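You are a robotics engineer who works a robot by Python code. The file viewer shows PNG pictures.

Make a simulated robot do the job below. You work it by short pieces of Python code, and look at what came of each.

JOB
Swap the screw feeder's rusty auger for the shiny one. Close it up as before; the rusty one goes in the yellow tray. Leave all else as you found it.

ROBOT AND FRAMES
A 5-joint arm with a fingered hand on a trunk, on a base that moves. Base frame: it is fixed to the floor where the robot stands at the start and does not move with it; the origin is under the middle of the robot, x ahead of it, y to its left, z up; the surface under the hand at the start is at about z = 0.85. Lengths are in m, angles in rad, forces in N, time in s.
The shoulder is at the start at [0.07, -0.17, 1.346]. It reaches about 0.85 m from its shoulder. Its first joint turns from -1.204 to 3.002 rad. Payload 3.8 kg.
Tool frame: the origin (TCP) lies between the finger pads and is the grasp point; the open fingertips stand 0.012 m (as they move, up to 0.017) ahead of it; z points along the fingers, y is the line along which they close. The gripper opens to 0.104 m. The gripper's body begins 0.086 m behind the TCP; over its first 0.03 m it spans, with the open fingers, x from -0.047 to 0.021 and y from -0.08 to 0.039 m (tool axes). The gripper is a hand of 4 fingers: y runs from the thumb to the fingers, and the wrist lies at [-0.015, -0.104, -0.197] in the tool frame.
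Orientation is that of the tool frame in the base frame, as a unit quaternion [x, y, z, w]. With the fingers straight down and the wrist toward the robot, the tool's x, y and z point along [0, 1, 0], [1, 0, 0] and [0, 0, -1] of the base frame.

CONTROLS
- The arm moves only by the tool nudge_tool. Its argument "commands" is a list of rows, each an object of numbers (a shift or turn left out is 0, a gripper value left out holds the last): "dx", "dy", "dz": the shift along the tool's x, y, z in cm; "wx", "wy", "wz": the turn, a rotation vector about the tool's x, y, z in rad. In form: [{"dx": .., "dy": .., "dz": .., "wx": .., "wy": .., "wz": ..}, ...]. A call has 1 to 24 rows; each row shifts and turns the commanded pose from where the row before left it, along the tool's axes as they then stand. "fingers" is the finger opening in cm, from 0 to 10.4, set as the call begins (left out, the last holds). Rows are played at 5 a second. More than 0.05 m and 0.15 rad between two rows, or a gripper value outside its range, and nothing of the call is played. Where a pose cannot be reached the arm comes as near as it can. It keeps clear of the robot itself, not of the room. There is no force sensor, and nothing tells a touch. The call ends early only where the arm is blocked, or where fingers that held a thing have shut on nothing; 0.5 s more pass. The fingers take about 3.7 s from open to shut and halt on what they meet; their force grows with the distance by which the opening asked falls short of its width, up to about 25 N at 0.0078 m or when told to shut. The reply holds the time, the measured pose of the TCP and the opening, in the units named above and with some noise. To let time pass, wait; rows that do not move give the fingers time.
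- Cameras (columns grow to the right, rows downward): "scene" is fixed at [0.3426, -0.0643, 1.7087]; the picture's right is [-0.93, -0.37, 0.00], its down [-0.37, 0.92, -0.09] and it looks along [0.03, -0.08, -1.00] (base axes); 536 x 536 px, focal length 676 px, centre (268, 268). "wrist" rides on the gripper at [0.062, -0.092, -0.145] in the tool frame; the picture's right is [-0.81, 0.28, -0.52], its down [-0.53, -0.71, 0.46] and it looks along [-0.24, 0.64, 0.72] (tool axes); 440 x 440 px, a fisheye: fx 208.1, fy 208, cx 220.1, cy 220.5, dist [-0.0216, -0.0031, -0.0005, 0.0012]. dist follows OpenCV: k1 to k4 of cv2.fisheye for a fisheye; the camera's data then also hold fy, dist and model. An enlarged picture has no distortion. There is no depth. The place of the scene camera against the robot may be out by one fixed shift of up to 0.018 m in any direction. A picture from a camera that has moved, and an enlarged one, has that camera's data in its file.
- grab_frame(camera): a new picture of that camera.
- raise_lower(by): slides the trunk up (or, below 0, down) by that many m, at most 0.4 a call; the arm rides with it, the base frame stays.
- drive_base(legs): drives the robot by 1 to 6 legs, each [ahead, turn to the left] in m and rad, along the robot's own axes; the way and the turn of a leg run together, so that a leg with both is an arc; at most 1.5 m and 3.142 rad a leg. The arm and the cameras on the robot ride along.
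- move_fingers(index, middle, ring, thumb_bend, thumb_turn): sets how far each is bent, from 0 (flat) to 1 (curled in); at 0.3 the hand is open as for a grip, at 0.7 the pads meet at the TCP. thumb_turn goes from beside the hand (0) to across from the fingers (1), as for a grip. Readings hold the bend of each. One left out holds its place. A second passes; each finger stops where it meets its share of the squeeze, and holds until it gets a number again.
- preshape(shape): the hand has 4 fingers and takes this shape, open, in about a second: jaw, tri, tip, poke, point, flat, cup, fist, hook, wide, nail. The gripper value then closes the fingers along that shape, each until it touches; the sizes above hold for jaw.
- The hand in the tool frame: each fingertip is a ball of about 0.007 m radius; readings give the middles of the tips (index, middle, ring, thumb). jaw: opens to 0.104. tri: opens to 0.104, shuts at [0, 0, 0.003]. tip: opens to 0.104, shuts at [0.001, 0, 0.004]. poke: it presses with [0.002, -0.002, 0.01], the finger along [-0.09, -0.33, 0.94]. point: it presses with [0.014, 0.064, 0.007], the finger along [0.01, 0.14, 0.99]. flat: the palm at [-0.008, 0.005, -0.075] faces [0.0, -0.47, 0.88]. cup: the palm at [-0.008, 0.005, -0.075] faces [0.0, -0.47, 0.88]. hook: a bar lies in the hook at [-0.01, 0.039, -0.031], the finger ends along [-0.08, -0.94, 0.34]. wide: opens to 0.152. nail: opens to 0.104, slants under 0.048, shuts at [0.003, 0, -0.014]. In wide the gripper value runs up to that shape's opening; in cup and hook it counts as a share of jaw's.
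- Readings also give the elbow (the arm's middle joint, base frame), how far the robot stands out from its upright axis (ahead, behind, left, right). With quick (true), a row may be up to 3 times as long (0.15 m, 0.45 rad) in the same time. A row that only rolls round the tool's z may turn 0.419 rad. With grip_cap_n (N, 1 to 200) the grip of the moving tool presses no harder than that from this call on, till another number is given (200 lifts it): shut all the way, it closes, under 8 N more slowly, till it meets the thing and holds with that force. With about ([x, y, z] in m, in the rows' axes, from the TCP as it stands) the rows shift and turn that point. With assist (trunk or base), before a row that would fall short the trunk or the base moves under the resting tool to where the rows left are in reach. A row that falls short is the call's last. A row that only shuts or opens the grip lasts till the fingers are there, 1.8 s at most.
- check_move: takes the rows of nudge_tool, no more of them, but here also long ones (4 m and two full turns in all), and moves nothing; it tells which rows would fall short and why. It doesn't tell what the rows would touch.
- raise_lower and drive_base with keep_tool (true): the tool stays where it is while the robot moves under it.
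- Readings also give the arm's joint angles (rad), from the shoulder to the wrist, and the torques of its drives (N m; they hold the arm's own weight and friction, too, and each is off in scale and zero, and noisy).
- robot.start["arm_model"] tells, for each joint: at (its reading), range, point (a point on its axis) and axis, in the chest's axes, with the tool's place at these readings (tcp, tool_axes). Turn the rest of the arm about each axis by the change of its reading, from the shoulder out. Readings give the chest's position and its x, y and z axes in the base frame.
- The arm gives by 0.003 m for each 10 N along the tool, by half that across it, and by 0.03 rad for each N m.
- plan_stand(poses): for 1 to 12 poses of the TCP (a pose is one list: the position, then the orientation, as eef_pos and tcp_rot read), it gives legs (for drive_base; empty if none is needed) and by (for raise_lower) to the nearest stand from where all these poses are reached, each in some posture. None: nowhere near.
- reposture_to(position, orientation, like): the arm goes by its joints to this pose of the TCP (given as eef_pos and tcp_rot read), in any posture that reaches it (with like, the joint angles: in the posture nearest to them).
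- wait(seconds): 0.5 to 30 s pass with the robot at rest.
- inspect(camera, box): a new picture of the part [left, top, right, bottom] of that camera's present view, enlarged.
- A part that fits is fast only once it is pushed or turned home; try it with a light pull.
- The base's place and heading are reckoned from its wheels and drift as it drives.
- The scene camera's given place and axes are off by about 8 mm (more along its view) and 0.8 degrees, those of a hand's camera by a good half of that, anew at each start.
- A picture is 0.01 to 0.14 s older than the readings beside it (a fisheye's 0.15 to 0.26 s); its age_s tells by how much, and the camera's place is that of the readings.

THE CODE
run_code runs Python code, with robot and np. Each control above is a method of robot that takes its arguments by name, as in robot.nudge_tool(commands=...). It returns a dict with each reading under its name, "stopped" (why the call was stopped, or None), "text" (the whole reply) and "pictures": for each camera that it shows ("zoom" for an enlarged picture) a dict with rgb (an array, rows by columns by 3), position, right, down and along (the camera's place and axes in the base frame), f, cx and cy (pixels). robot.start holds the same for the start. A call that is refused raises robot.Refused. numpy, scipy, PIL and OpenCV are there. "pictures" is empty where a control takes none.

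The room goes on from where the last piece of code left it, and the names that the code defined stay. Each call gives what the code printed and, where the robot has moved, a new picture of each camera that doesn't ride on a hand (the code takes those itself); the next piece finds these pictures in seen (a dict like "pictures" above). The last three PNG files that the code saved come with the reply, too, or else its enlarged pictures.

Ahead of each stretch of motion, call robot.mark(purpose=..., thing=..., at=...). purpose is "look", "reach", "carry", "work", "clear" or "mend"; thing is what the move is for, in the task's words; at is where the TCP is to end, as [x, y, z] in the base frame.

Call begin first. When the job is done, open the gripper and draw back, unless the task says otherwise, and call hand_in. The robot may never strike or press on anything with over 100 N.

Request:
begin()

```text
The code runs in /workdir/runs/start0.
time_s: 0.0
eef_pos: [0.5093, -0.2994, 1.0286]
tcp_rot: [0.707, 0.707, -0.001, -0.001]
finger_gap: 0.1038
shape: jaw
bend: [0.3, 0.3, 0.3, 0.3, 0.97]
fingertips: [[0.0063, 0.0579, 0.0036], [-0.0105, 0.0593, 0.0034], [-0.0277, 0.0594, -0.0008], [-0.0005, -0.0589, 0.0022]]
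joint angles: [-0.925, 2.508, 0.0, 2.026, 0.0, -0.456, 2.506]
joint torques: [19.55, 4.57, 0.07, -1.5, -0.04, -0.38, 0.05]
elbow: [0.3055, -0.3722, 1.4876]
trunk travel left (down, up): [-0.798, 0.142]
robot x, y, heading: [0.0047, -0.0019, -0.003]
stands out: [0.585, 0.272, 0.309, 0.445]
chest position: [-0.0003, 0.0, 1.3457]
chest axes: [[1.0, 0.0, -0.0001], [0.0, 1.0, 0.0002], [0.0001, -0.0002, 1.0]]
at 0 s; pictures: scene
```

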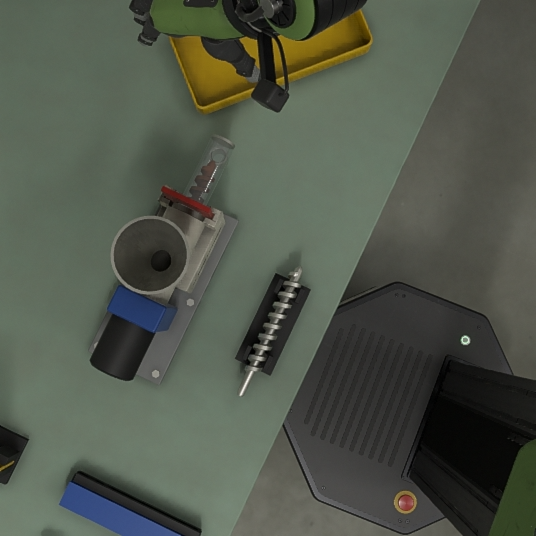

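```python
import numpy as np, json
from PIL import Image
s=robot.start
for k,v in s.items():
    if k!='pictures': print(k, v)
for k,p in s['pictures'].items():
    print(k,{a:b for a,b in p.items() if a!='rgb'})
r=robot.inspect(camera='scene', box=[130,120,260,250])
Image.fromarray(r['pictures']['zoom']['rgb']).save('z1.png')
print({a:b for a,b in r['pictures']['zoom'].items() if a!='rgb'}, r['pictures']['zoom']['rgb'].shape)
r=robot.inspect(camera='scene', box=[200,255,350,405])
Image.fromarray(r['pictures']['zoom']['rgb']).save('z2.png')
r=robot.grab_frame(camera='wrist')
Image.fromarray(r['pictures']['wrist']['rgb']).save('w.png')
print({a:b for a,b in r['pictures']['wrist'].items() if a!='rgb'})
```

```text
stopped None
text time_s: 0.0
eef_pos: [0.5093, -0.2994, 1.0286]
tcp_rot: [0.707, 0.707, -0.001, -0.001]
finger_gap: 0.1038
shape: jaw
bend: [0.3, 0.3, 0.3, 0.3, 0.97]
fingertips: [[0.0063, 0.0579, 0.0036], [-0.0105, 0.0593, 0.0034], [-0.0277, 0.0594, -0.0008], [-0.0005, -0.0589, 0.0022]]
joint angles: [-0.925, 2.508, 0.0, 2.026, 0.0, -0.456, 2.506]
joint torques: [19.55, 4.57, 0.07, -1.5, -0.04, -0.38, 0.05]
elbow: [0.3055, -0.3722, 1.4876]
trunk travel left (down, up): [-0.798, 0.142]
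robot x, y, heading: [0.0047, -0.0019, -0.003]
stands out: [0.585, 0.272, 0.309, 0.445]
chest position: [-0.0003, 0.0, 1.3457]
chest axes: [[1.0, 0.0, -0.0001], [0.0, 1.0, 0.0002], [0.0001, -0.0002, 1.0]]
time_s 0.0
eef_pos [0.5093, -0.2994, 1.0286]
tcp_rot [0.707, 0.707, -0.001, -0.001]
finger_gap 0.1038
shape jaw
bend [0.3, 0.3, 0.3, 0.3, 0.97]
fingertips [[0.0063, 0.0579, 0.0036], [-0.0105, 0.0593, 0.0034], [-0.0277, 0.0594, -0.0008], [-0.0005, -0.0589, 0.0022]]
joint angles [-0.925, 2.508, 0.0, 2.026, 0.0, -0.456, 2.506]
joint torques [19.55, 4.57, 0.07, -1.5, -0.04, -0.38, 0.05]
elbow [0.3055, -0.3722, 1.4876]
trunk travel left (down, up) [-0.798, 0.142]
robot x, y, heading [0.0047, -0.0019, -0.003]
stands out [0.585, 0.272, 0.309, 0.445]
chest position [-0.0003, 0.0, 1.3457]
chest axes [[1.0, 0.0, -0.0001], [0.0, 1.0, 0.0002], [0.0001, -0.0002, 1.0]]
arm_model {'at': [-0.92502, 2.50717, 0.0, 2.02598, 0.0, -0.45501, 2.50717], 'range': [[-1.15192, 2.96706], [-0.40143, 2.56563], [0.0, 0.0], [0.03491, 2.51327], [0.0, 0.0], [-2.00713, 2.00713], [-3.00197, 3.00197]], 'point': [[0.0699, -0.1001, 0.0001], [0.0699, -0.1693, 0.0001], [0.1354, -0.2296, 0.0495], [0.3061, -0.3705, 0.1411], [0.3545, -0.3627, 0.0592], [0.4042, -0.3125, -0.1202], [0.4373, -0.3125, -0.1641]], 'axis': [[0.0, -1.0, 0.0002], [-0.6019, 0.0002, 0.7986], [0.0, 0.0, 0.0], [0.4733, 0.8055, 0.3566], [0.0, 0.0, 0.0], [0.4733, 0.8055, 0.3566], [0.6018, -0.0001, -0.7986]], 'slides': [False, False, False, False, False, False, False], 'tcp': [0.5086, -0.2975, -0.3174], 'tool_axes': [[-0.0001, 1.0, -0.0002], [1.0, 0.0001, 0.0], [0.0, -0.0002, -1.0]]}
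scene {'position': array([ 0.3426, -0.0643,  1.7087]), 'right': array([-0.9281, -0.3723,  0.    ]), 'down': array([-0.3709,  0.9247, -0.0854]), 'along': array([ 0.0318, -0.0792, -0.9963]), 'f': 676.3, 'cx': 268.0, 'cy': 268.0, 'age_s': 0.04}
wrist {'position': array([ 0.4175, -0.2359,  1.1726]), 'right': array([ 0.2751, -0.8097,  0.5183]), 'down': array([-0.7141, -0.5331, -0.4538]), 'along': array([ 0.6438, -0.2453, -0.7249]), 'f': 208.1, 'cx': 220.1, 'cy': 220.5, 'fy': 208.0, 'dist': array([-0.0216, -0.0031, -0.0005,  0.0012]), 'model': 'fisheye', 'age_s': 0.175}
{'position': array([ 0.3426, -0.0643,  1.7087]), 'right': array([-0.9281, -0.3723,  0.    ]), 'down': array([-0.3709,  0.9247, -0.0854]), 'along': array([ 0.0318, -0.0792, -0.9963]), 'f': 2788.4, 'cx': 569.0, 'cy': 610.2, 'age_s': 0.04} (536, 536, 3)
{'position': array([ 0.4175, -0.2359,  1.1726]), 'right': array([ 0.2751, -0.8097,  0.5183]), 'down': array([-0.7141, -0.5331, -0.4538]), 'along': array([ 0.6438, -0.2453, -0.7249]), 'f': 208.1, 'cx': 220.1, 'cy': 220.5, 'fy': 208.0, 'dist': array([-0.0216, -0.0031, -0.0005,  0.0012]), 'model': 'fisheye', 'age_s': 0.175}
at 0 s; pictures: z1.png, z2.png, w.png
```

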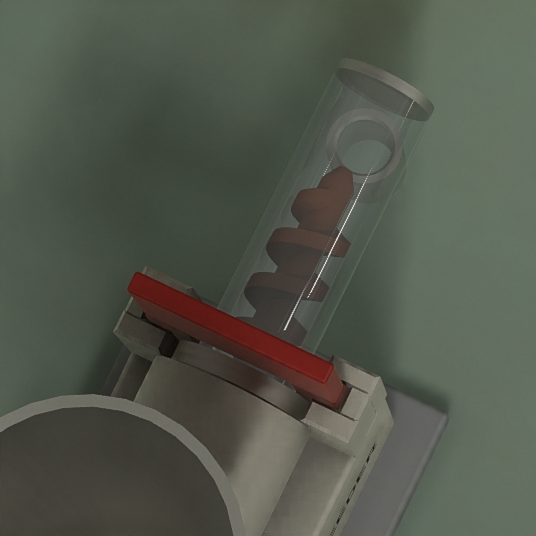

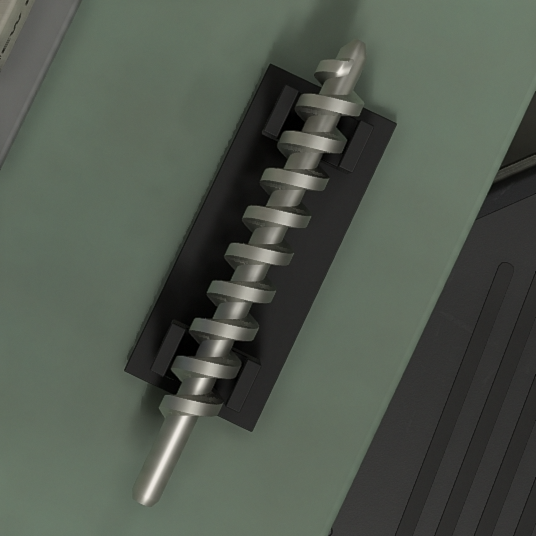

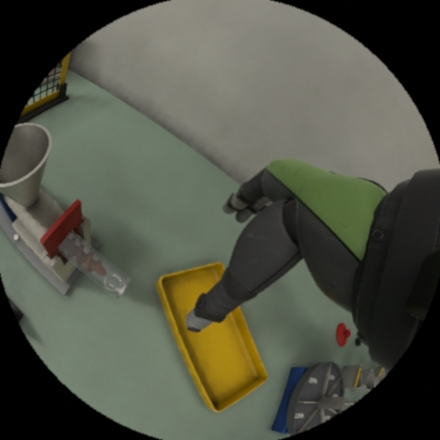

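```python
def zoom(cam, box, name, up=1):
    r=robot.inspect(camera=cam, box=box)
    p=r['pictures']['zoom']
    im=Image.fromarray(p['rgb'])
    if up!=1: im=im.resize((im.width*up, im.height*up), Image.LANCZOS)
    im.save(name)
    return p
pw1=zoom('wrist',[25,185,140,300],'z1.png',2)
print({a:b for a,b in pw1.items() if a!='rgb'})
ps1=zoom('scene',[150,165,240,255],'z2.png',2)
ps2=zoom('scene',[70,190,270,390],'z3.png',2)
```

```text
{'position': array([ 0.4175, -0.2359,  1.1726]), 'right': array([ 0.2751, -0.8097,  0.5183]), 'down': array([-0.7141, -0.5331, -0.4538]), 'along': array([ 0.6438, -0.2453, -0.7249]), 'f': 377.0, 'cx': 593.7, 'cy': 148.6, 'age_s': 0.175}
at 0 s; pictures: z1.png, z2.png, z3.png
```

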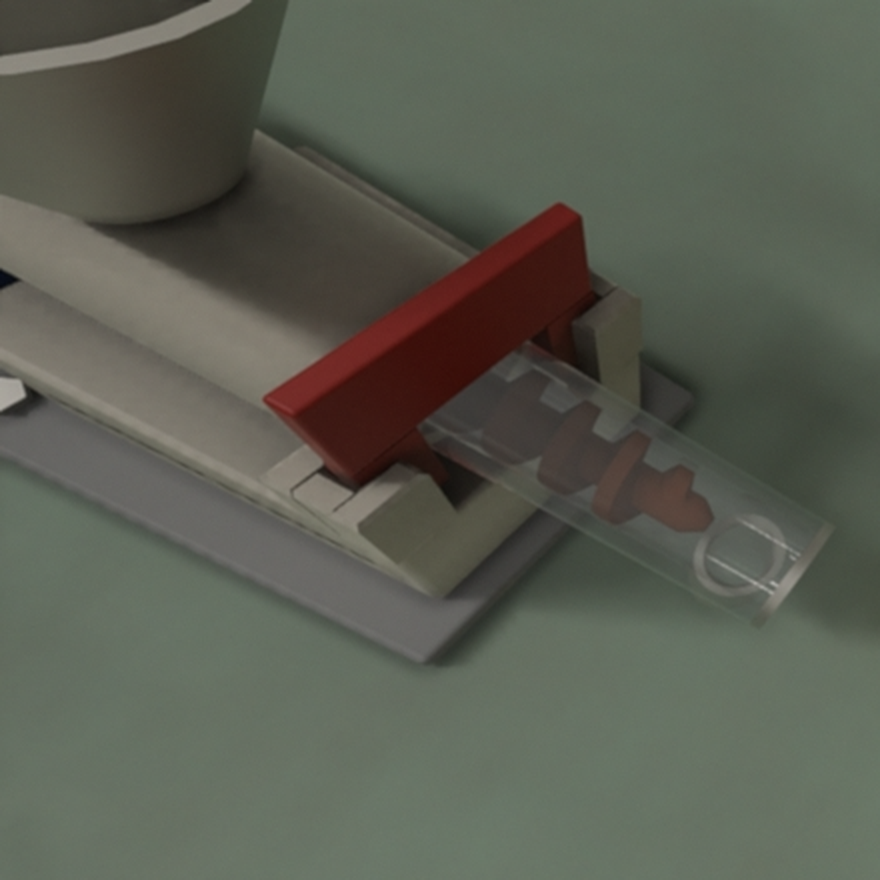

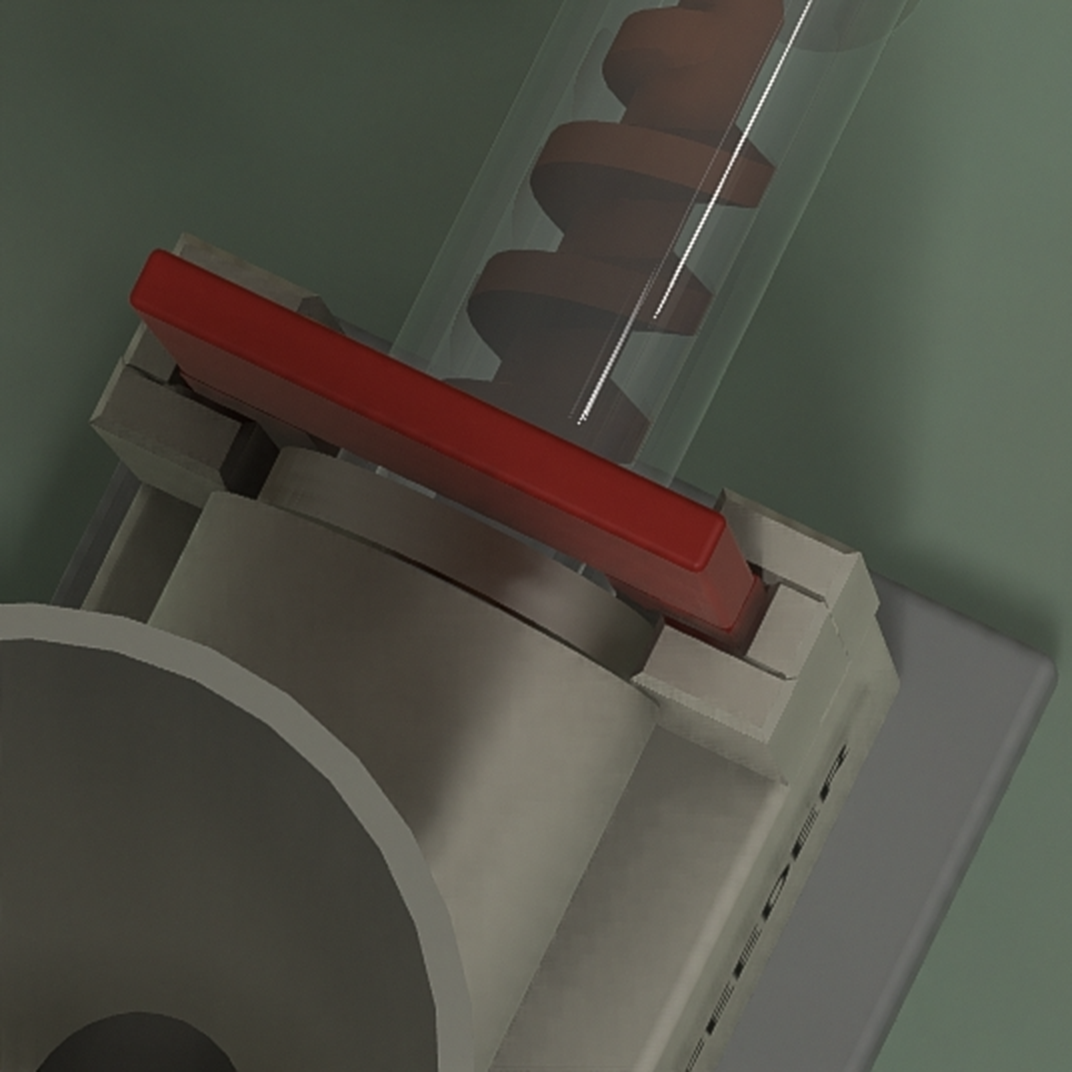

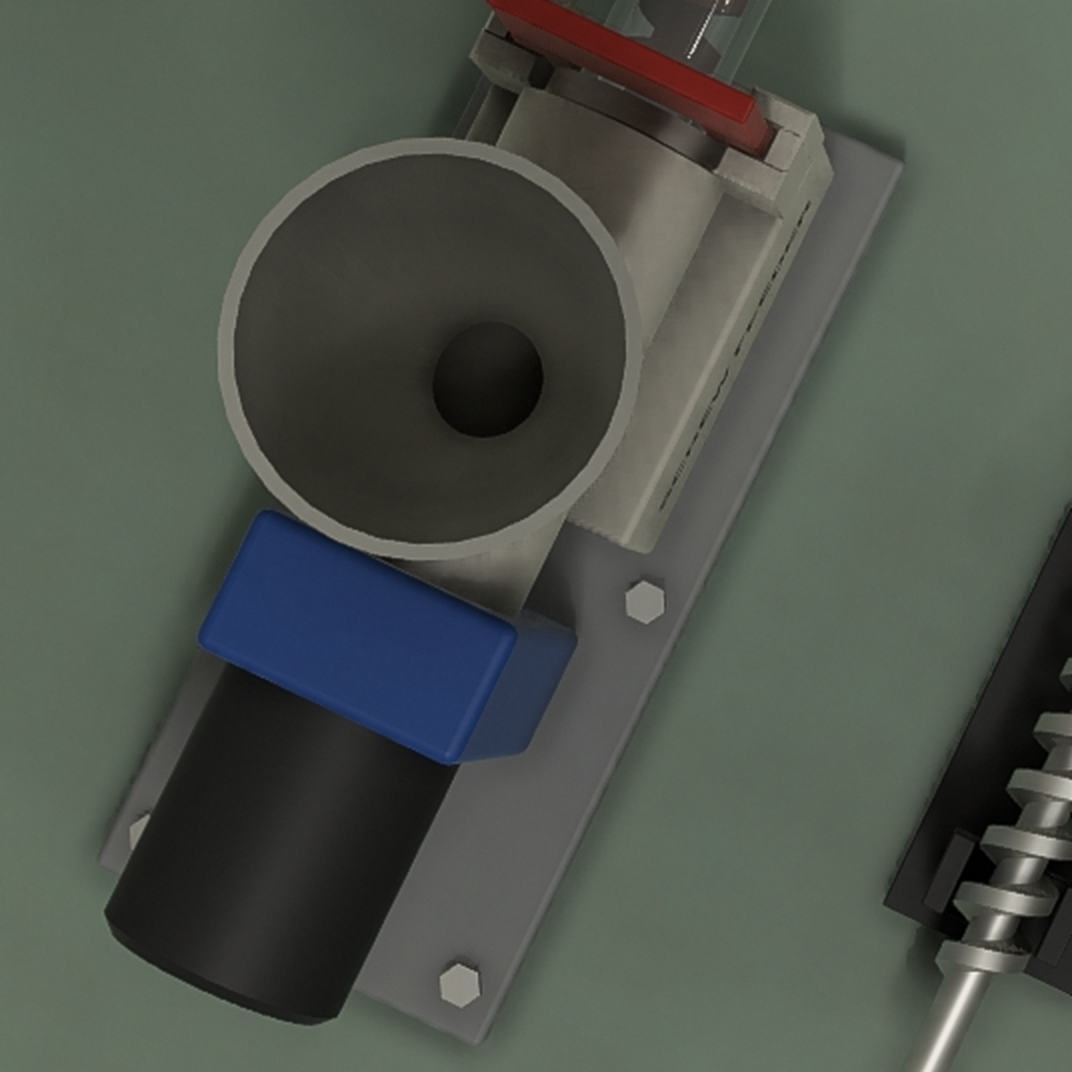

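```python
ps3=zoom('scene',[170,125,260,215],'z1.png',2)
ps4=zoom('scene',[110,0,390,280],'z2.png',2)
pw2=zoom('wrist',[60,235,135,310],'z3.png',2)
for p in (ps1,ps2,ps3,ps4,pw2): print(p['f'],p['cx'],p['cy'],p['rgb'].shape, p['along'])
```

```text
4027.6 702.8 613.4 (536, 536, 3) [ 0.0318 -0.0792 -0.9963]
1812.4 530.6 209.0 (536, 536, 3) [ 0.0318 -0.0792 -0.9963]
4027.6 583.6 851.6 (536, 536, 3) [ 0.0318 -0.0792 -0.9963]
1294.6 302.5 513.0 (536, 536, 3) [ 0.0318 -0.0792 -0.9963]
665.9 730.1 -9.2 (440, 440, 3) [ 0.6438 -0.2453 -0.7249]
at 0 s; pictures: z1.png, z2.png, z3.png
```

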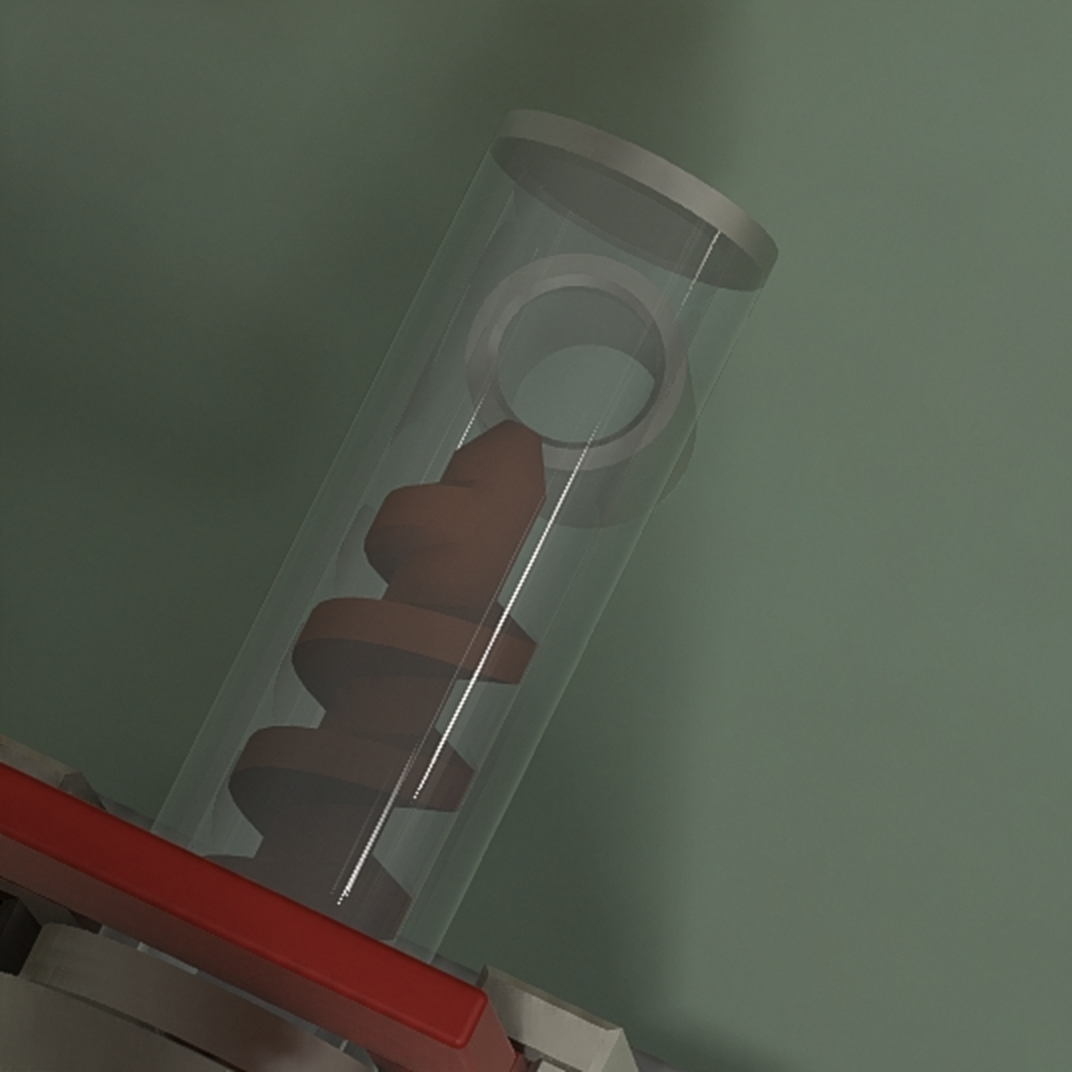

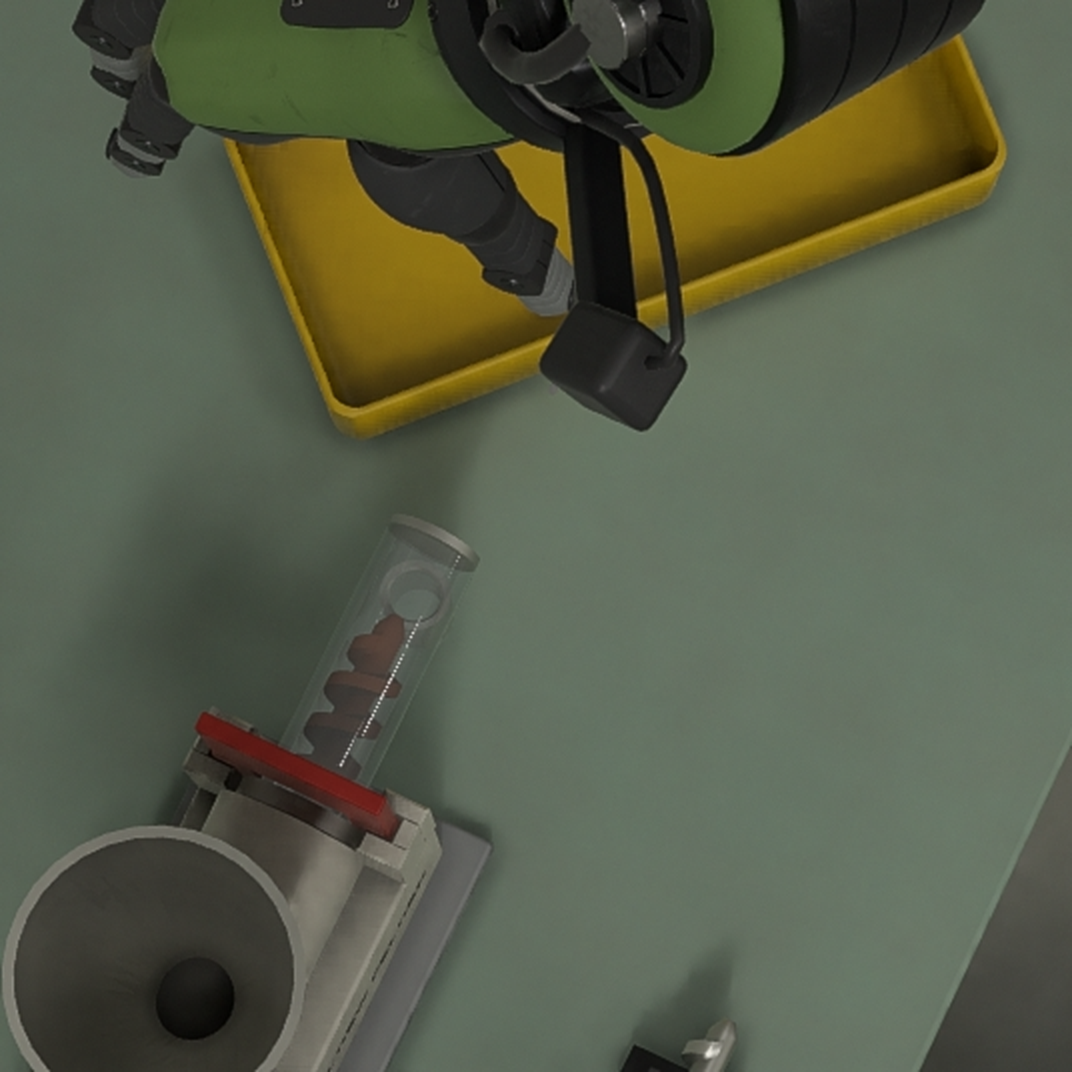

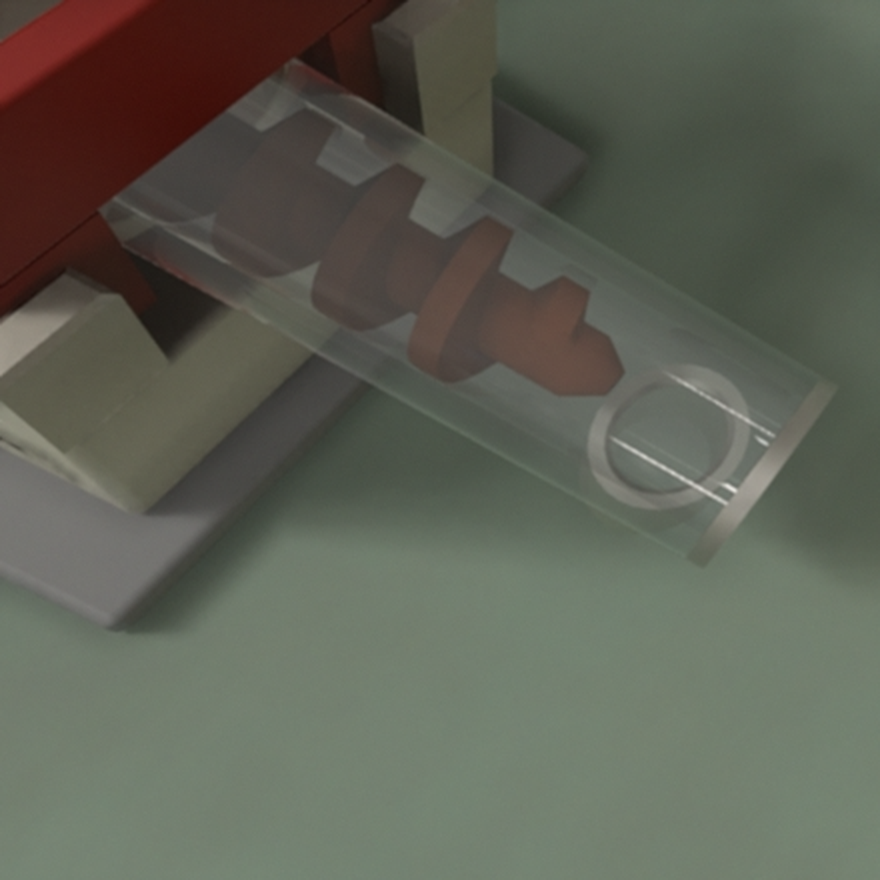

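```python
import cv2
from scipy.spatial.transform import Rotation as Rot
np.set_printoptions(precision=4, suppress=True, linewidth=150)
def ray(p,u,v,up=1):
    u=u/up; v=v/up
    if p.get('model')=='fisheye':
        K=np.array([[p['f'],0,p['cx']],[0,p['fy'],p['cy']],[0,0,1]])
        x,y=cv2.fisheye.undistortPoints(np.array([[[u,v]]],float),K,np.array(p['dist']))[0,0]
    else:
        x=(u-p['cx'])/p['f']; y=(v-p['cy'])/p['f']
    d=np.array(p['right'])*x+np.array(p['down'])*y+np.array(p['along'])
    return np.array(p['position']), d/np.linalg.norm(d)
def onz(p,u,v,z,up=1):
    o,d=ray(p,u,v,up); return o+d*(z-o[2])/d[2]
def tri(*rays):
    A=np.zeros((3,3));b=np.zeros(3)
    for o,d in rays:
        M=np.eye(3)-np.outer(d,d);A+=M;b+=M@o
    x=np.linalg.solve(A,b)
    return x,[round(float(np.linalg.norm(np.cross(x-o,d))),4) for o,d in rays]
def proj(p,X,up=1):
    X=np.atleast_2d(X)-np.array(p['position'])
    c=np.stack([X@np.array(p['right']),X@np.array(p['down']),X@np.array(p['along'])],1)
    if p.get('model')=='fisheye':
        r=np.hypot(c[:,0],c[:,1]); th=np.arctan2(r,c[:,2]); k=p['dist']
        td=th*(1+k[0]*th**2+k[1]*th**4+k[2]*th**6+k[3]*th**8)
        return np.stack([p['f']*td*c[:,0]/r+p['cx'],p['fy']*td*c[:,1]/r+p['cy']],1)*up
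    return np.stack([p['f']*c[:,0]/c[:,2]+p['cx'],p['f']*c[:,1]/c[:,2]+p['cy']],1)*up
for n,a,b in [('red near +y',(ps1,703,571),(pw1,266,399)),('red near -y',(ps1,726,517),(pw1,293,415)),('red far +y',(ps1,131,299),(pw1,560,203)),('red far -y',(ps1,158,248),(pw1,581,213)),
 ('plate',(ps1,1056,662),(pw1,424,660)),('tip',(ps3,524,427),(pw2,617,383)),('cap',(ps3,636,200),(pw2,763,472)),('spout',(ps3,577,362),(pw2,668,436)),('post near outer top',(ps1,860,553),(pw1,357,530)),('post near inner top',(ps1,724,489),(pw1,424,472))]:
    print(n,*tri(ray(*a,2),ray(*b,2)))
S=robot.start['pictures']['scene']
for n,u,v,z in [('edge',480,0,.85),('edge',231,535,.85),('shiny tip',300,267,.875),('shiny shank',240,396,.875),('rest',276,273,.855),('rest',311,289,.855),('rest',270,376,.855),('rest',235,359,.855),('tray',202,109,.88),('tray',373,42,.88),('plate',238,220,.858),('plate',160,385,.858),('plate',88,351,.858),('hopper',150,255,1.02)]:
    print(n,onz(S,u,v,z))
W=robot.start['pictures']['wrist']
for u,v in [(157,276),(221,262),(268,378),(215,411)]:
    print(onz(W,u,v,.88))
print(tri(ray(S,202,109),ray(W,157,276)), tri(ray(S,373,42),ray(W,215,411)))
```

```text
red near +y [ 0.4447 -0.1522  0.9959] [0.0009, 0.0009]
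red near -y [ 0.4442 -0.1573  0.9973] [0.0011, 0.0011]
red far +y [ 0.5015 -0.1556  0.9932] [0.0017, 0.0017]
red far -y [ 0.5008 -0.1606  0.9951] [0.0016, 0.0016]
plate [ 0.4233 -0.1718  0.8786] [0.0015, 0.0015]
tip [ 0.4681 -0.2159  0.9462] [0.0022, 0.0022]
cap [ 0.4656 -0.2398  0.9492] [0.0026, 0.0026]
spout [ 0.4668 -0.2255  0.9379] [0.0026, 0.0026]
post near outer top [ 0.4367 -0.164   0.9587] [0.0012, 0.0012]
post near inner top [ 0.4505 -0.1647  0.9589] [0.0015, 0.0015]
edge [ 0.2425 -0.566   0.85  ]
edge [0.2894 0.191  0.85  ]
shiny tip [ 0.3329 -0.1465  0.875 ]
shiny shank [0.3426 0.0273 0.875 ]
rest [ 0.3581 -0.13    0.855 ]
rest [ 0.3095 -0.1277  0.855 ]
rest [ 0.3171 -0.0074  0.855 ]
rest [ 0.3656 -0.0106  0.855 ]
tray [ 0.5205 -0.2852  0.88  ]
tray [ 0.3526 -0.4462  0.88  ]
plate [ 0.4279 -0.1745  0.858 ]
plate [0.4401 0.0537 0.858 ]
plate [0.5397 0.0484 0.858 ]
hopper [ 0.4817 -0.0865  1.02  ]
[ 0.5186 -0.2748  0.88  ]
[ 0.5973 -0.3641  0.88  ]
[ 0.4227 -0.5284  0.88  ]
[ 0.3454 -0.438   0.88  ]
(array([ 0.5102, -0.2732,  0.9137]), [0.0041, 0.0041]) (array([ 0.3493, -0.4398,  0.8844]), [0.0051, 0.0051])
at 0 s; pictures: none, as the robot has not moved
```

```python
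from scipy.optimize import least_squares
AM=robot.start['arm_model']
at=np.array(AM['at']);PT=np.array(AM['point']);AX=np.array(AM['axis']);RG=np.array(AM['range'])
J=[0,1,3,5,6]
def fk(q,full=False):
    R=np.eye(3);t=np.zeros(3);pts=[]
    for i in J:
        pts.append(R@PT[i]+t)
        a=AX[i]/np.linalg.norm(AX[i])
        Ri=Rot.from_rotvec(a*(q[i]-at[i])).as_matrix()
        t=t+R@(PT[i]-Ri@PT[i]);R=R@Ri
    p=R@np.array(AM['tcp'])+t; Rt=R@np.array(AM['tool_axes']).T
    return (p,Rt,pts) if full else (p,Rt)
def ik(p,R,x0=None,base=(0,0,0)):
    if x0 is None: x0=np.r_[at[J],1.3457]
    Rb=Rot.from_euler('z',base[2]).as_matrix()
    def f(x):
        q=np.zeros(7);q[J]=x[:5]
        pp,RR=fk(q); pp=Rb@pp+[base[0],base[1],x[5]]; RR=Rb@RR
        return np.r_[pp-p,0.3*Rot.from_matrix(RR@R.T).as_rotvec()]
    lo=np.r_[RG[J,0],0.548];hi=np.r_[RG[J,1],1.4877]
    r=least_squares(f,np.clip(x0,lo+1e-4,hi-1e-4),bounds=(lo,hi))
    return r.x,np.linalg.norm(r.fun)
R0=np.array([[0,1,0],[1,0,0],[0,0,-1.]]).T
def Ryaw(deg,tilt=0,roll=0):
    # yaw about world z; tilt about tool x; roll about tool y
    return Rot.from_euler('z',deg,degrees=True).as_matrix()@R0@Rot.from_euler('x',tilt,degrees=True).as_matrix()@Rot.from_euler('y',roll,degrees=True).as_matrix()
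rng=np.random.default_rng(0)
def allik(p,R,base=(0,0,0),n=12):
    out=[]
    for k in range(n):
        x0=None if k==0 else np.r_[rng.uniform(RG[J,0],RG[J,1]),rng.uniform(1.0,1.48)]
        x,e=ik(p,R,x0,base)
        if e<1e-3 and not any(np.abs(x-o).max()<.02 for o in out): out.append(x)
    return out
for p in ([.47,-.16,.98],[.47,-.21,.93],[.47,-.35,.93],[.335,-.12,.87]):
    for yaw in (0,30,60,90,-90):
        print(p,yaw,allik(np.array(p),Ryaw(yaw)))
for rows in ([dict(dx=10)],[dict(dx=10,dy=-4,dz=9)],[dict(dx=18,dy=-17,dz=15)],[dict(dx=14,dy=-4,dz=3,wz=-1.57)]):
    print(robot.check_move(commands=rows)['text'])
```

```text
[0.47, -0.16, 0.98] 0 []
[0.47, -0.16, 0.98] 30 []
[0.47, -0.16, 0.98] 60 []
[0.47, -0.16, 0.98] 90 []
[0.47, -0.16, 0.98] -90 []
[0.47, -0.21, 0.93] 0 []
[0.47, -0.21, 0.93] 30 [array([-0.4932,  2.5587,  2.2174, -0.0678,  2.2054,  1.1152])]
[0.47, -0.21, 0.93] 60 []
[0.47, -0.21, 0.93] 90 []
[0.47, -0.21, 0.93] -90 []
[0.47, -0.35, 0.93] 0 [array([-0.925 ,  2.2104,  2.0172, -0.4462,  2.2106,  1.2775])]
[0.47, -0.35, 0.93] 30 [array([-0.8078,  2.0979,  1.8694,  0.0573,  1.6946,  1.2517])]
[0.47, -0.35, 0.93] 60 [array([-0.771 ,  2.1791,  1.6752,  0.5841,  1.36  ,  1.2071]), array([-0.2275,  2.5083,  1.1963,  1.4525,  1.8625,  0.821 ])]
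[0.47, -0.35, 0.93] 90 [array([-0.7462,  2.343 ,  1.4686,  1.1002,  1.0631,  1.1326])]
[0.47, -0.35, 0.93] -90 []
[0.335, -0.12, 0.87] 0 []
[0.335, -0.12, 0.87] 30 []
[0.335, -0.12, 0.87] 60 []
[0.335, -0.12, 0.87] 90 []
[0.335, -0.12, 0.87] -90 []
would fall short: row 1 (row 1: joint 2 at its end (1 is at the shoulder); short by 0.087 m and 0.0 rad; no clear posture reaches the last pose from here; with assist the robot looks for a place from which the rows are in reach)
fingertips at the last pose, as now bent (base frame): [[0.567, -0.192, 1.025], [0.568, -0.209, 1.024], [0.568, -0.226, 1.028], [0.45, -0.198, 1.026]]
would fall short: row 1 (row 1: joint 2 at its end (1 is at the shoulder); short by 0.13 m and 0.017 rad; no clear posture reaches the last pose from here; with assist the robot looks for a place from which the rows are in reach)
fingertips at the last pose, as now bent (base frame): [[0.527, -0.192, 0.935], [0.528, -0.209, 0.934], [0.528, -0.226, 0.938], [0.41, -0.198, 0.936]]
would fall short: row 1 (row 1: joint 2 at its end (1 is at the shoulder); short by 0.278 m and 0.0 rad; no clear posture reaches the last pose from here; with assist the robot looks for a place from which the rows are in reach)
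fingertips at the last pose, as now bent (base frame): [[0.397, -0.112, 0.875], [0.398, -0.129, 0.874], [0.398, -0.146, 0.878], [0.28, -0.118, 0.876]]
would fall short: row 1 (row 1: the arm can't take that pose from this posture; short by 0.147 m and 1.553 rad; no clear posture reaches the last pose from here; with assist the robot looks for a place from which the rows are in reach)
fingertips at the last pose, as now bent (base frame): [[0.463, -0.1, 0.995], [0.48, -0.099, 0.994], [0.497, -0.099, 0.998], [0.469, -0.217, 0.996]]
at 0 s; pictures: scene
```

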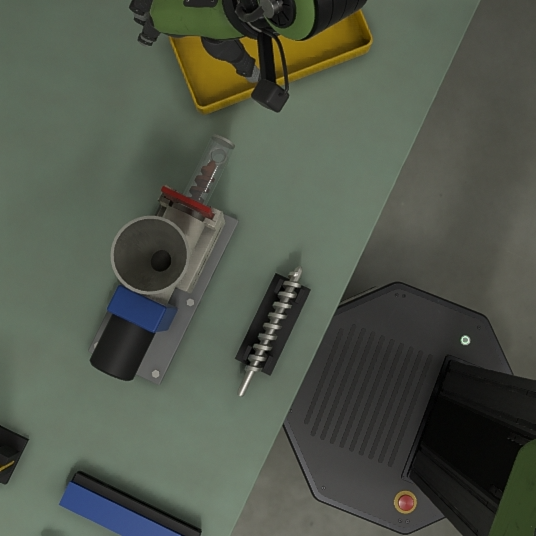

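```python
for rows in ([dict(dz=10)],[dict(dx=-10,dy=-4,dz=9)],[dict(dx=-10,dy=-4,dz=3,wz=-1.57)],[dict(dx=-25,dy=-4,dz=3)],[dict(dx=-5,dy=-18,dz=12)]):
    print(rows, robot.check_move(commands=rows)['text'])
def pose(p,R): return list(map(float,np.r_[p,Rot.from_matrix(R).as_quat()]))
poses=[([.472,-.157,.98],Ryaw(87)),([.472,-.157,1.05],Ryaw(87)),([.47,-.19,.93],Ryaw(-3)),([.463,-.33,.93],Ryaw(-3)),([.335,-.115,.87],Ryaw(-3)),([.43,-.44,.87],Ryaw(-45))]
print(robot.plan_stand(poses=[pose(*a) for a in poses])['text'])
print(robot.plan_stand(poses=[pose(*a) for a in poses[:5]])['text'])
print(robot.plan_stand(poses=[pose(*a) for a in poses[2:]])['text'])
```

```text
[{'dz': 10}] would fall short: row 1 (row 1: the arm can't take that pose from this posture; short by 0.096 m and 0.0 rad; the last pose is in reach with the trunk moved by -0.1 m; with assist the robot looks for a place from which the rows are in reach)
fingertips at the last pose, as now bent (base frame): [[0.567, -0.292, 0.925], [0.568, -0.309, 0.924], [0.568, -0.326, 0.928], [0.45, -0.298, 0.926]]
[{'dx': -10, 'dy': -4, 'dz': 9}] would fall short: row 1 (row 1: the arm can't take that pose from this posture; short by 0.127 m and 0.0 rad; no clear posture reaches the last pose from here; with assist the robot looks for a place from which the rows are in reach)
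fingertips at the last pose, as now bent (base frame): [[0.527, -0.392, 0.935], [0.528, -0.409, 0.934], [0.528, -0.426, 0.938], [0.41, -0.398, 0.936]]
[{'dx': -10, 'dy': -4, 'dz': 3, 'wz': -1.57}] would fall short: row 1 (row 1: the arm can't take that pose from this posture; short by 0.11 m and 1.553 rad; no clear posture reaches the last pose from here; it does with the tool turned by [-0.262, 0.0, 0.0] rad about the base axes; with assist the robot looks for a place from which the rows are in reach)
fingertips at the last pose, as now bent (base frame): [[0.463, -0.34, 0.995], [0.48, -0.339, 0.994], [0.497, -0.339, 0.998], [0.469, -0.457, 0.996]]
[{'dx': -25, 'dy': -4, 'dz': 3}] would fall short: row 1 (row 1: the arm can't take that pose from this posture; short by 0.224 m and 0.0 rad; no clear posture reaches the last pose from here; with assist the robot looks for a place from which the rows are in reach)
fingertips at the last pose, as now bent (base frame): [[0.527, -0.542, 0.995], [0.528, -0.559, 0.994], [0.528, -0.576, 0.998], [0.41, -0.548, 0.996]]
[{'dx': -5, 'dy': -18, 'dz': 12}] would fall short: row 1 (row 1: the arm can't take that pose from this posture; short by 0.189 m and 0.017 rad; no clear posture reaches the last pose from here; it does with the tool turned by [0.192, 0.192, 0.0] rad about the base axes; with assist the robot looks for a place from which the rows are in reach)
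fingertips at the last pose, as now bent (base frame): [[0.387, -0.342, 0.905], [0.388, -0.359, 0.904], [0.388, -0.376, 0.908], [0.27, -0.348, 0.906]]
legs: None
by: None
legs: None
by: None
legs: None
by: None
at 0 s; pictures: scene
```

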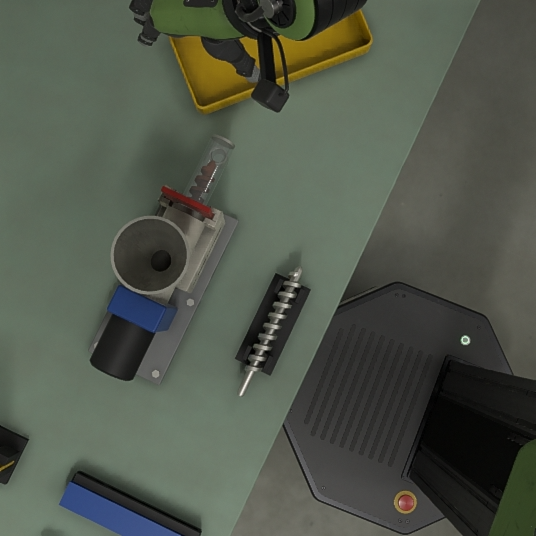

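```python
def fk_axes(q):
    R=np.eye(3);t=np.zeros(3);pts=[];axs=[]
    for i in J:
        a=AX[i]/np.linalg.norm(AX[i])
        pts.append(R@PT[i]+t);axs.append(R@a)
        Ri=Rot.from_rotvec(a*(q[i]-at[i])).as_matrix()
        t=t+R@(PT[i]-Ri@PT[i]);R=R@Ri
    return np.array(pts),np.array(axs),R@np.array(AM['tcp'])+t,R@np.array(AM['tool_axes']).T
P0,A0,T0,RT0=fk_axes(np.zeros(7))
print(P0,A0,T0,RT0,sep='\n')
for rows in ([dict(dz=2)],[dict(dz=.3)],[dict(dz=.5)],[dict(dz=1)],[dict(dz=-1)],[dict(dy=2)],[dict(dx=-2)]):
    print(rows, robot.check_move(commands=rows)['text'].split('\n')[0])
print([m for m in dir(robot) if not m.startswith('_')])
```

```text
[[ 0.0699 -0.1001  0.0001]
 [ 0.0699 -0.1693  0.0001]
 [ 0.0995 -0.1694 -0.3394]
 [ 0.0699 -0.1694 -0.6229]
 [ 0.0699 -0.1694 -0.6779]]
[[ 0.     -1.      0.0002]
 [-1.      0.     -0.0001]
 [-0.0001 -1.      0.0002]
 [-0.0001 -1.      0.0002]
 [ 0.     -0.0002 -1.    ]]
[ 0.0346 -0.1544 -0.8433]
[[ 0.      0.7987 -0.6018]
 [ 1.     -0.0001 -0.0001]
 [-0.0002 -0.6018 -0.7987]]
[{'dz': 2}] would fall short: row 1 (row 1: the arm can't take that pose from this posture; short by 0.016 m and 0.0 rad; no clear posture reaches the last pose from here; with assist the robot looks for a place from which the rows are in reach)
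[{'dz': 0.3}] every row is in reach
[{'dz': 0.5}] every row is in reach
[{'dz': 1}] would fall short: row 1 (row 1: the arm can't take that pose from this posture; short by 0.006 m and 0.0 rad; no clear posture reaches the last pose from here; with assist the robot looks for a place from which the rows are in reach)
[{'dz': -1}] would fall short: row 1 (row 1: the arm can't take that pose from this posture; short by 0.007 m and 0.0 rad; no clear posture reaches the last pose from here; it does with the tool turned by [0.192, 0.192, 0.0] rad about the base axes; with assist the robot looks for a place from which the rows are in reach)
[{'dy': 2}] would fall short: row 1 (row 1: joint 2 at its end (1 is at the shoulder); short by 0.005 m and 0.0 rad; no clear posture reaches the last pose from here; with assist the robot looks for a place from which the rows are in reach)
[{'dx': -2}] every row is in reach
['Refused', 'start']
at 0 s; pictures: scene
```

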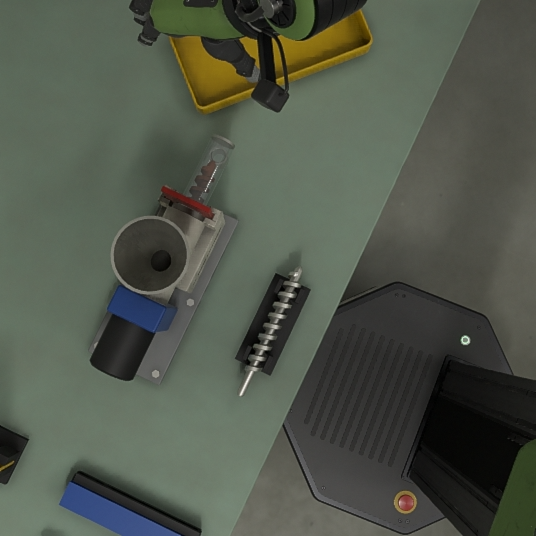

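```python
src='''
import numpy as np
from scipy.spatial.transform import Rotation as Rot
def rod(a,t):
    K=np.array([[0,-a[2],a[1]],[a[2],0,-a[0]],[-a[1],a[0],0]])
    return np.eye(3)+np.sin(t)*K+(1-np.cos(t))*K@K
'''
exec(src)
SH=np.array([0.0699,-0.1693,0.]);EL=np.array([0.0296,0,-0.3395]);FA=np.array([-0.0296,0,-0.2835])
HT=np.array([-0.0353,0.015,-0.2204]); c37,s37=np.cos(np.radians(37)),np.sin(np.radians(37))
RT=np.array([[0,c37,-s37],[1,0,0],[0,-s37,-c37]])
ex,ey,ez=np.eye(3)
LO=RG[J,0];HI=RG[J,1]
def FK(q,h=0,base=(0,0,0),full=False):
    Rb=rod(ez,base[2]); o=np.array([base[0],base[1],h])
    s=o+Rb@SH; a1=Rb@-ey
    R=Rb@rod(-ey,q[0]); a2=R@-ex
    R=R@rod(-ex,q[1]); e=s+R@EL; a3=R@-ey
    R=R@rod(-ey,q[2]); w=e+R@FA
    R=R@rod(-ey,q[3]); a5=R@-ez
    R=R@rod(-ez,q[4]); p=w+R@HT; Rt=R@RT
    if not full: return p,Rt
    Jm=np.zeros((6,5))
    for i,(a,c) in enumerate(((a1,s),(a2,s),(a3,e),(a3,w),(a5,w))):
        Jm[:3,i]=np.cross(a,p-c);Jm[3:,i]=a
    return p,Rt,Jm,e,w
wrap=lambda a:(a+np.pi)%(2*np.pi)-np.pi
def IK(p,Rt,base=(0,0,0),margin=0.0):
    """all (q,h) that give this pose exactly"""
    Rb=rod(ez,base[2]); Rh=Rb.T@Rt@RT.T
    w=Rb.T@(np.array(p)-[base[0],base[1],0])-Rh@HT-SH   # z still holds h
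    a=Rh@-ez
    out=[]
    hs=np.linspace(0.56,1.487,187)
    def g(h,s1,s2):
        W=np.stack([np.full_like(h,w[0]),np.full_like(h,w[1]),w[2]-h],-1)
        n=np.cross(W,a); n=s1*n/np.linalg.norm(n,axis=-1,keepdims=True)  # arm's y axis
        xx=np.cross(ey,n); xx=s2*xx/np.linalg.norm(xx,axis=-1,keepdims=True)
        zz=np.cross(xx,n)
        e=xx*EL[0]+zz*EL[2]
        return np.linalg.norm(W-e,axis=-1)-np.linalg.norm(FA),W,n,xx,zz,e
    for s1 in (1,-1):
        for s2 in (1,-1):
            v=g(hs,s1,s2)[0]
            for i in np.nonzero(v[:-1]*v[1:]<0)[0]:
                hh=np.linspace(hs[i],hs[i+1],51); vv=g(hh,s1,s2)[0]
                k=np.nonzero(vv[:-1]*vv[1:]<=0)[0][0]
                h=hh[k]-vv[k]*(hh[k+1]-hh[k])/(vv[k+1]-vv[k])
                r,W,n,xx,zz,e=[t[0] for t in g(np.array([h]),s1,s2)]
                if abs(r)>1e-4: continue
                q1=np.arctan2(xx[2],xx[0]); R1=rod(-ey,q1); nn=R1.T@n; q2=np.arctan2(-nn[2],nn[1])
                R2=np.stack([xx,n,zz],1); f=R2.T@(W-e)
                q3=wrap(np.arctan2(f[0],-f[2])-np.arctan2(FA[0],-FA[2]))
                R3=R2@rod(-ey,q3); aa=R3.T@a; q4=np.arctan2(aa[0],-aa[2])
                M=(R3@rod(-ey,q4)).T@Rh; q5=np.arctan2(M[0,1],M[0,0])
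                q=np.array([q1,q2,q3,q4,q5])
                if np.all(q>LO+margin) and np.all(q<HI-margin): out.append((q,h))
    return out
print(FK(at[J],1.3457), IK([.5086,-.2975,1.0283],R0))
for z in (0.2,0.3):
    print(z,[onz(S,u,v,z)[:2] for u,v in [(400,282),(340,305),(284,425),(316,498),(402,533),(486,316),(512,374),(447,355),(407,478)]])
rs=[robot.grab_frame(camera='wrist') for i in range(3)]
print(rs[0].keys()); print([r.get('eef_pos') for r in rs])
_=zoom('scene',[270,270,536,536],'z1.png',2)
Image.fromarray(W['rgb']).resize((1100,1100),Image.LANCZOS).save('z2.png')
```

```text
(array([ 0.5085, -0.2974,  1.0281]), array([[-0.0001,  1.    , -0.0001],
       [ 1.    ,  0.0001,  0.0001],
       [ 0.0001, -0.0001, -1.    ]])) [(array([-0.925 ,  2.507 ,  2.0257, -0.4549,  2.507 ]), np.float64(1.345920481548566))]
0.2 [array([ 0.1052, -0.2649]), array([ 0.211 , -0.1672]), array([0.2294, 0.1238]), array([0.1069, 0.243 ]), array([-0.0932,  0.2424]), array([-0.0994, -0.2654]), array([-0.1971, -0.1668]), array([-0.0492, -0.1523]), array([-0.0617,  0.1295])]
0.3 [array([ 0.121 , -0.2516]), array([ 0.2197, -0.1603]), array([0.2369, 0.1113]), array([0.1225, 0.2226]), array([-0.0643,  0.2221]), array([-0.0701, -0.252 ]), array([-0.1613, -0.16  ]), array([-0.0232, -0.1465]), array([-0.0349,  0.1167])]
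dict_keys(['stopped', 'text', 'taken', 'pictures'])
[None, None, None]
at 0 s; pictures: z1.png, z2.png
```

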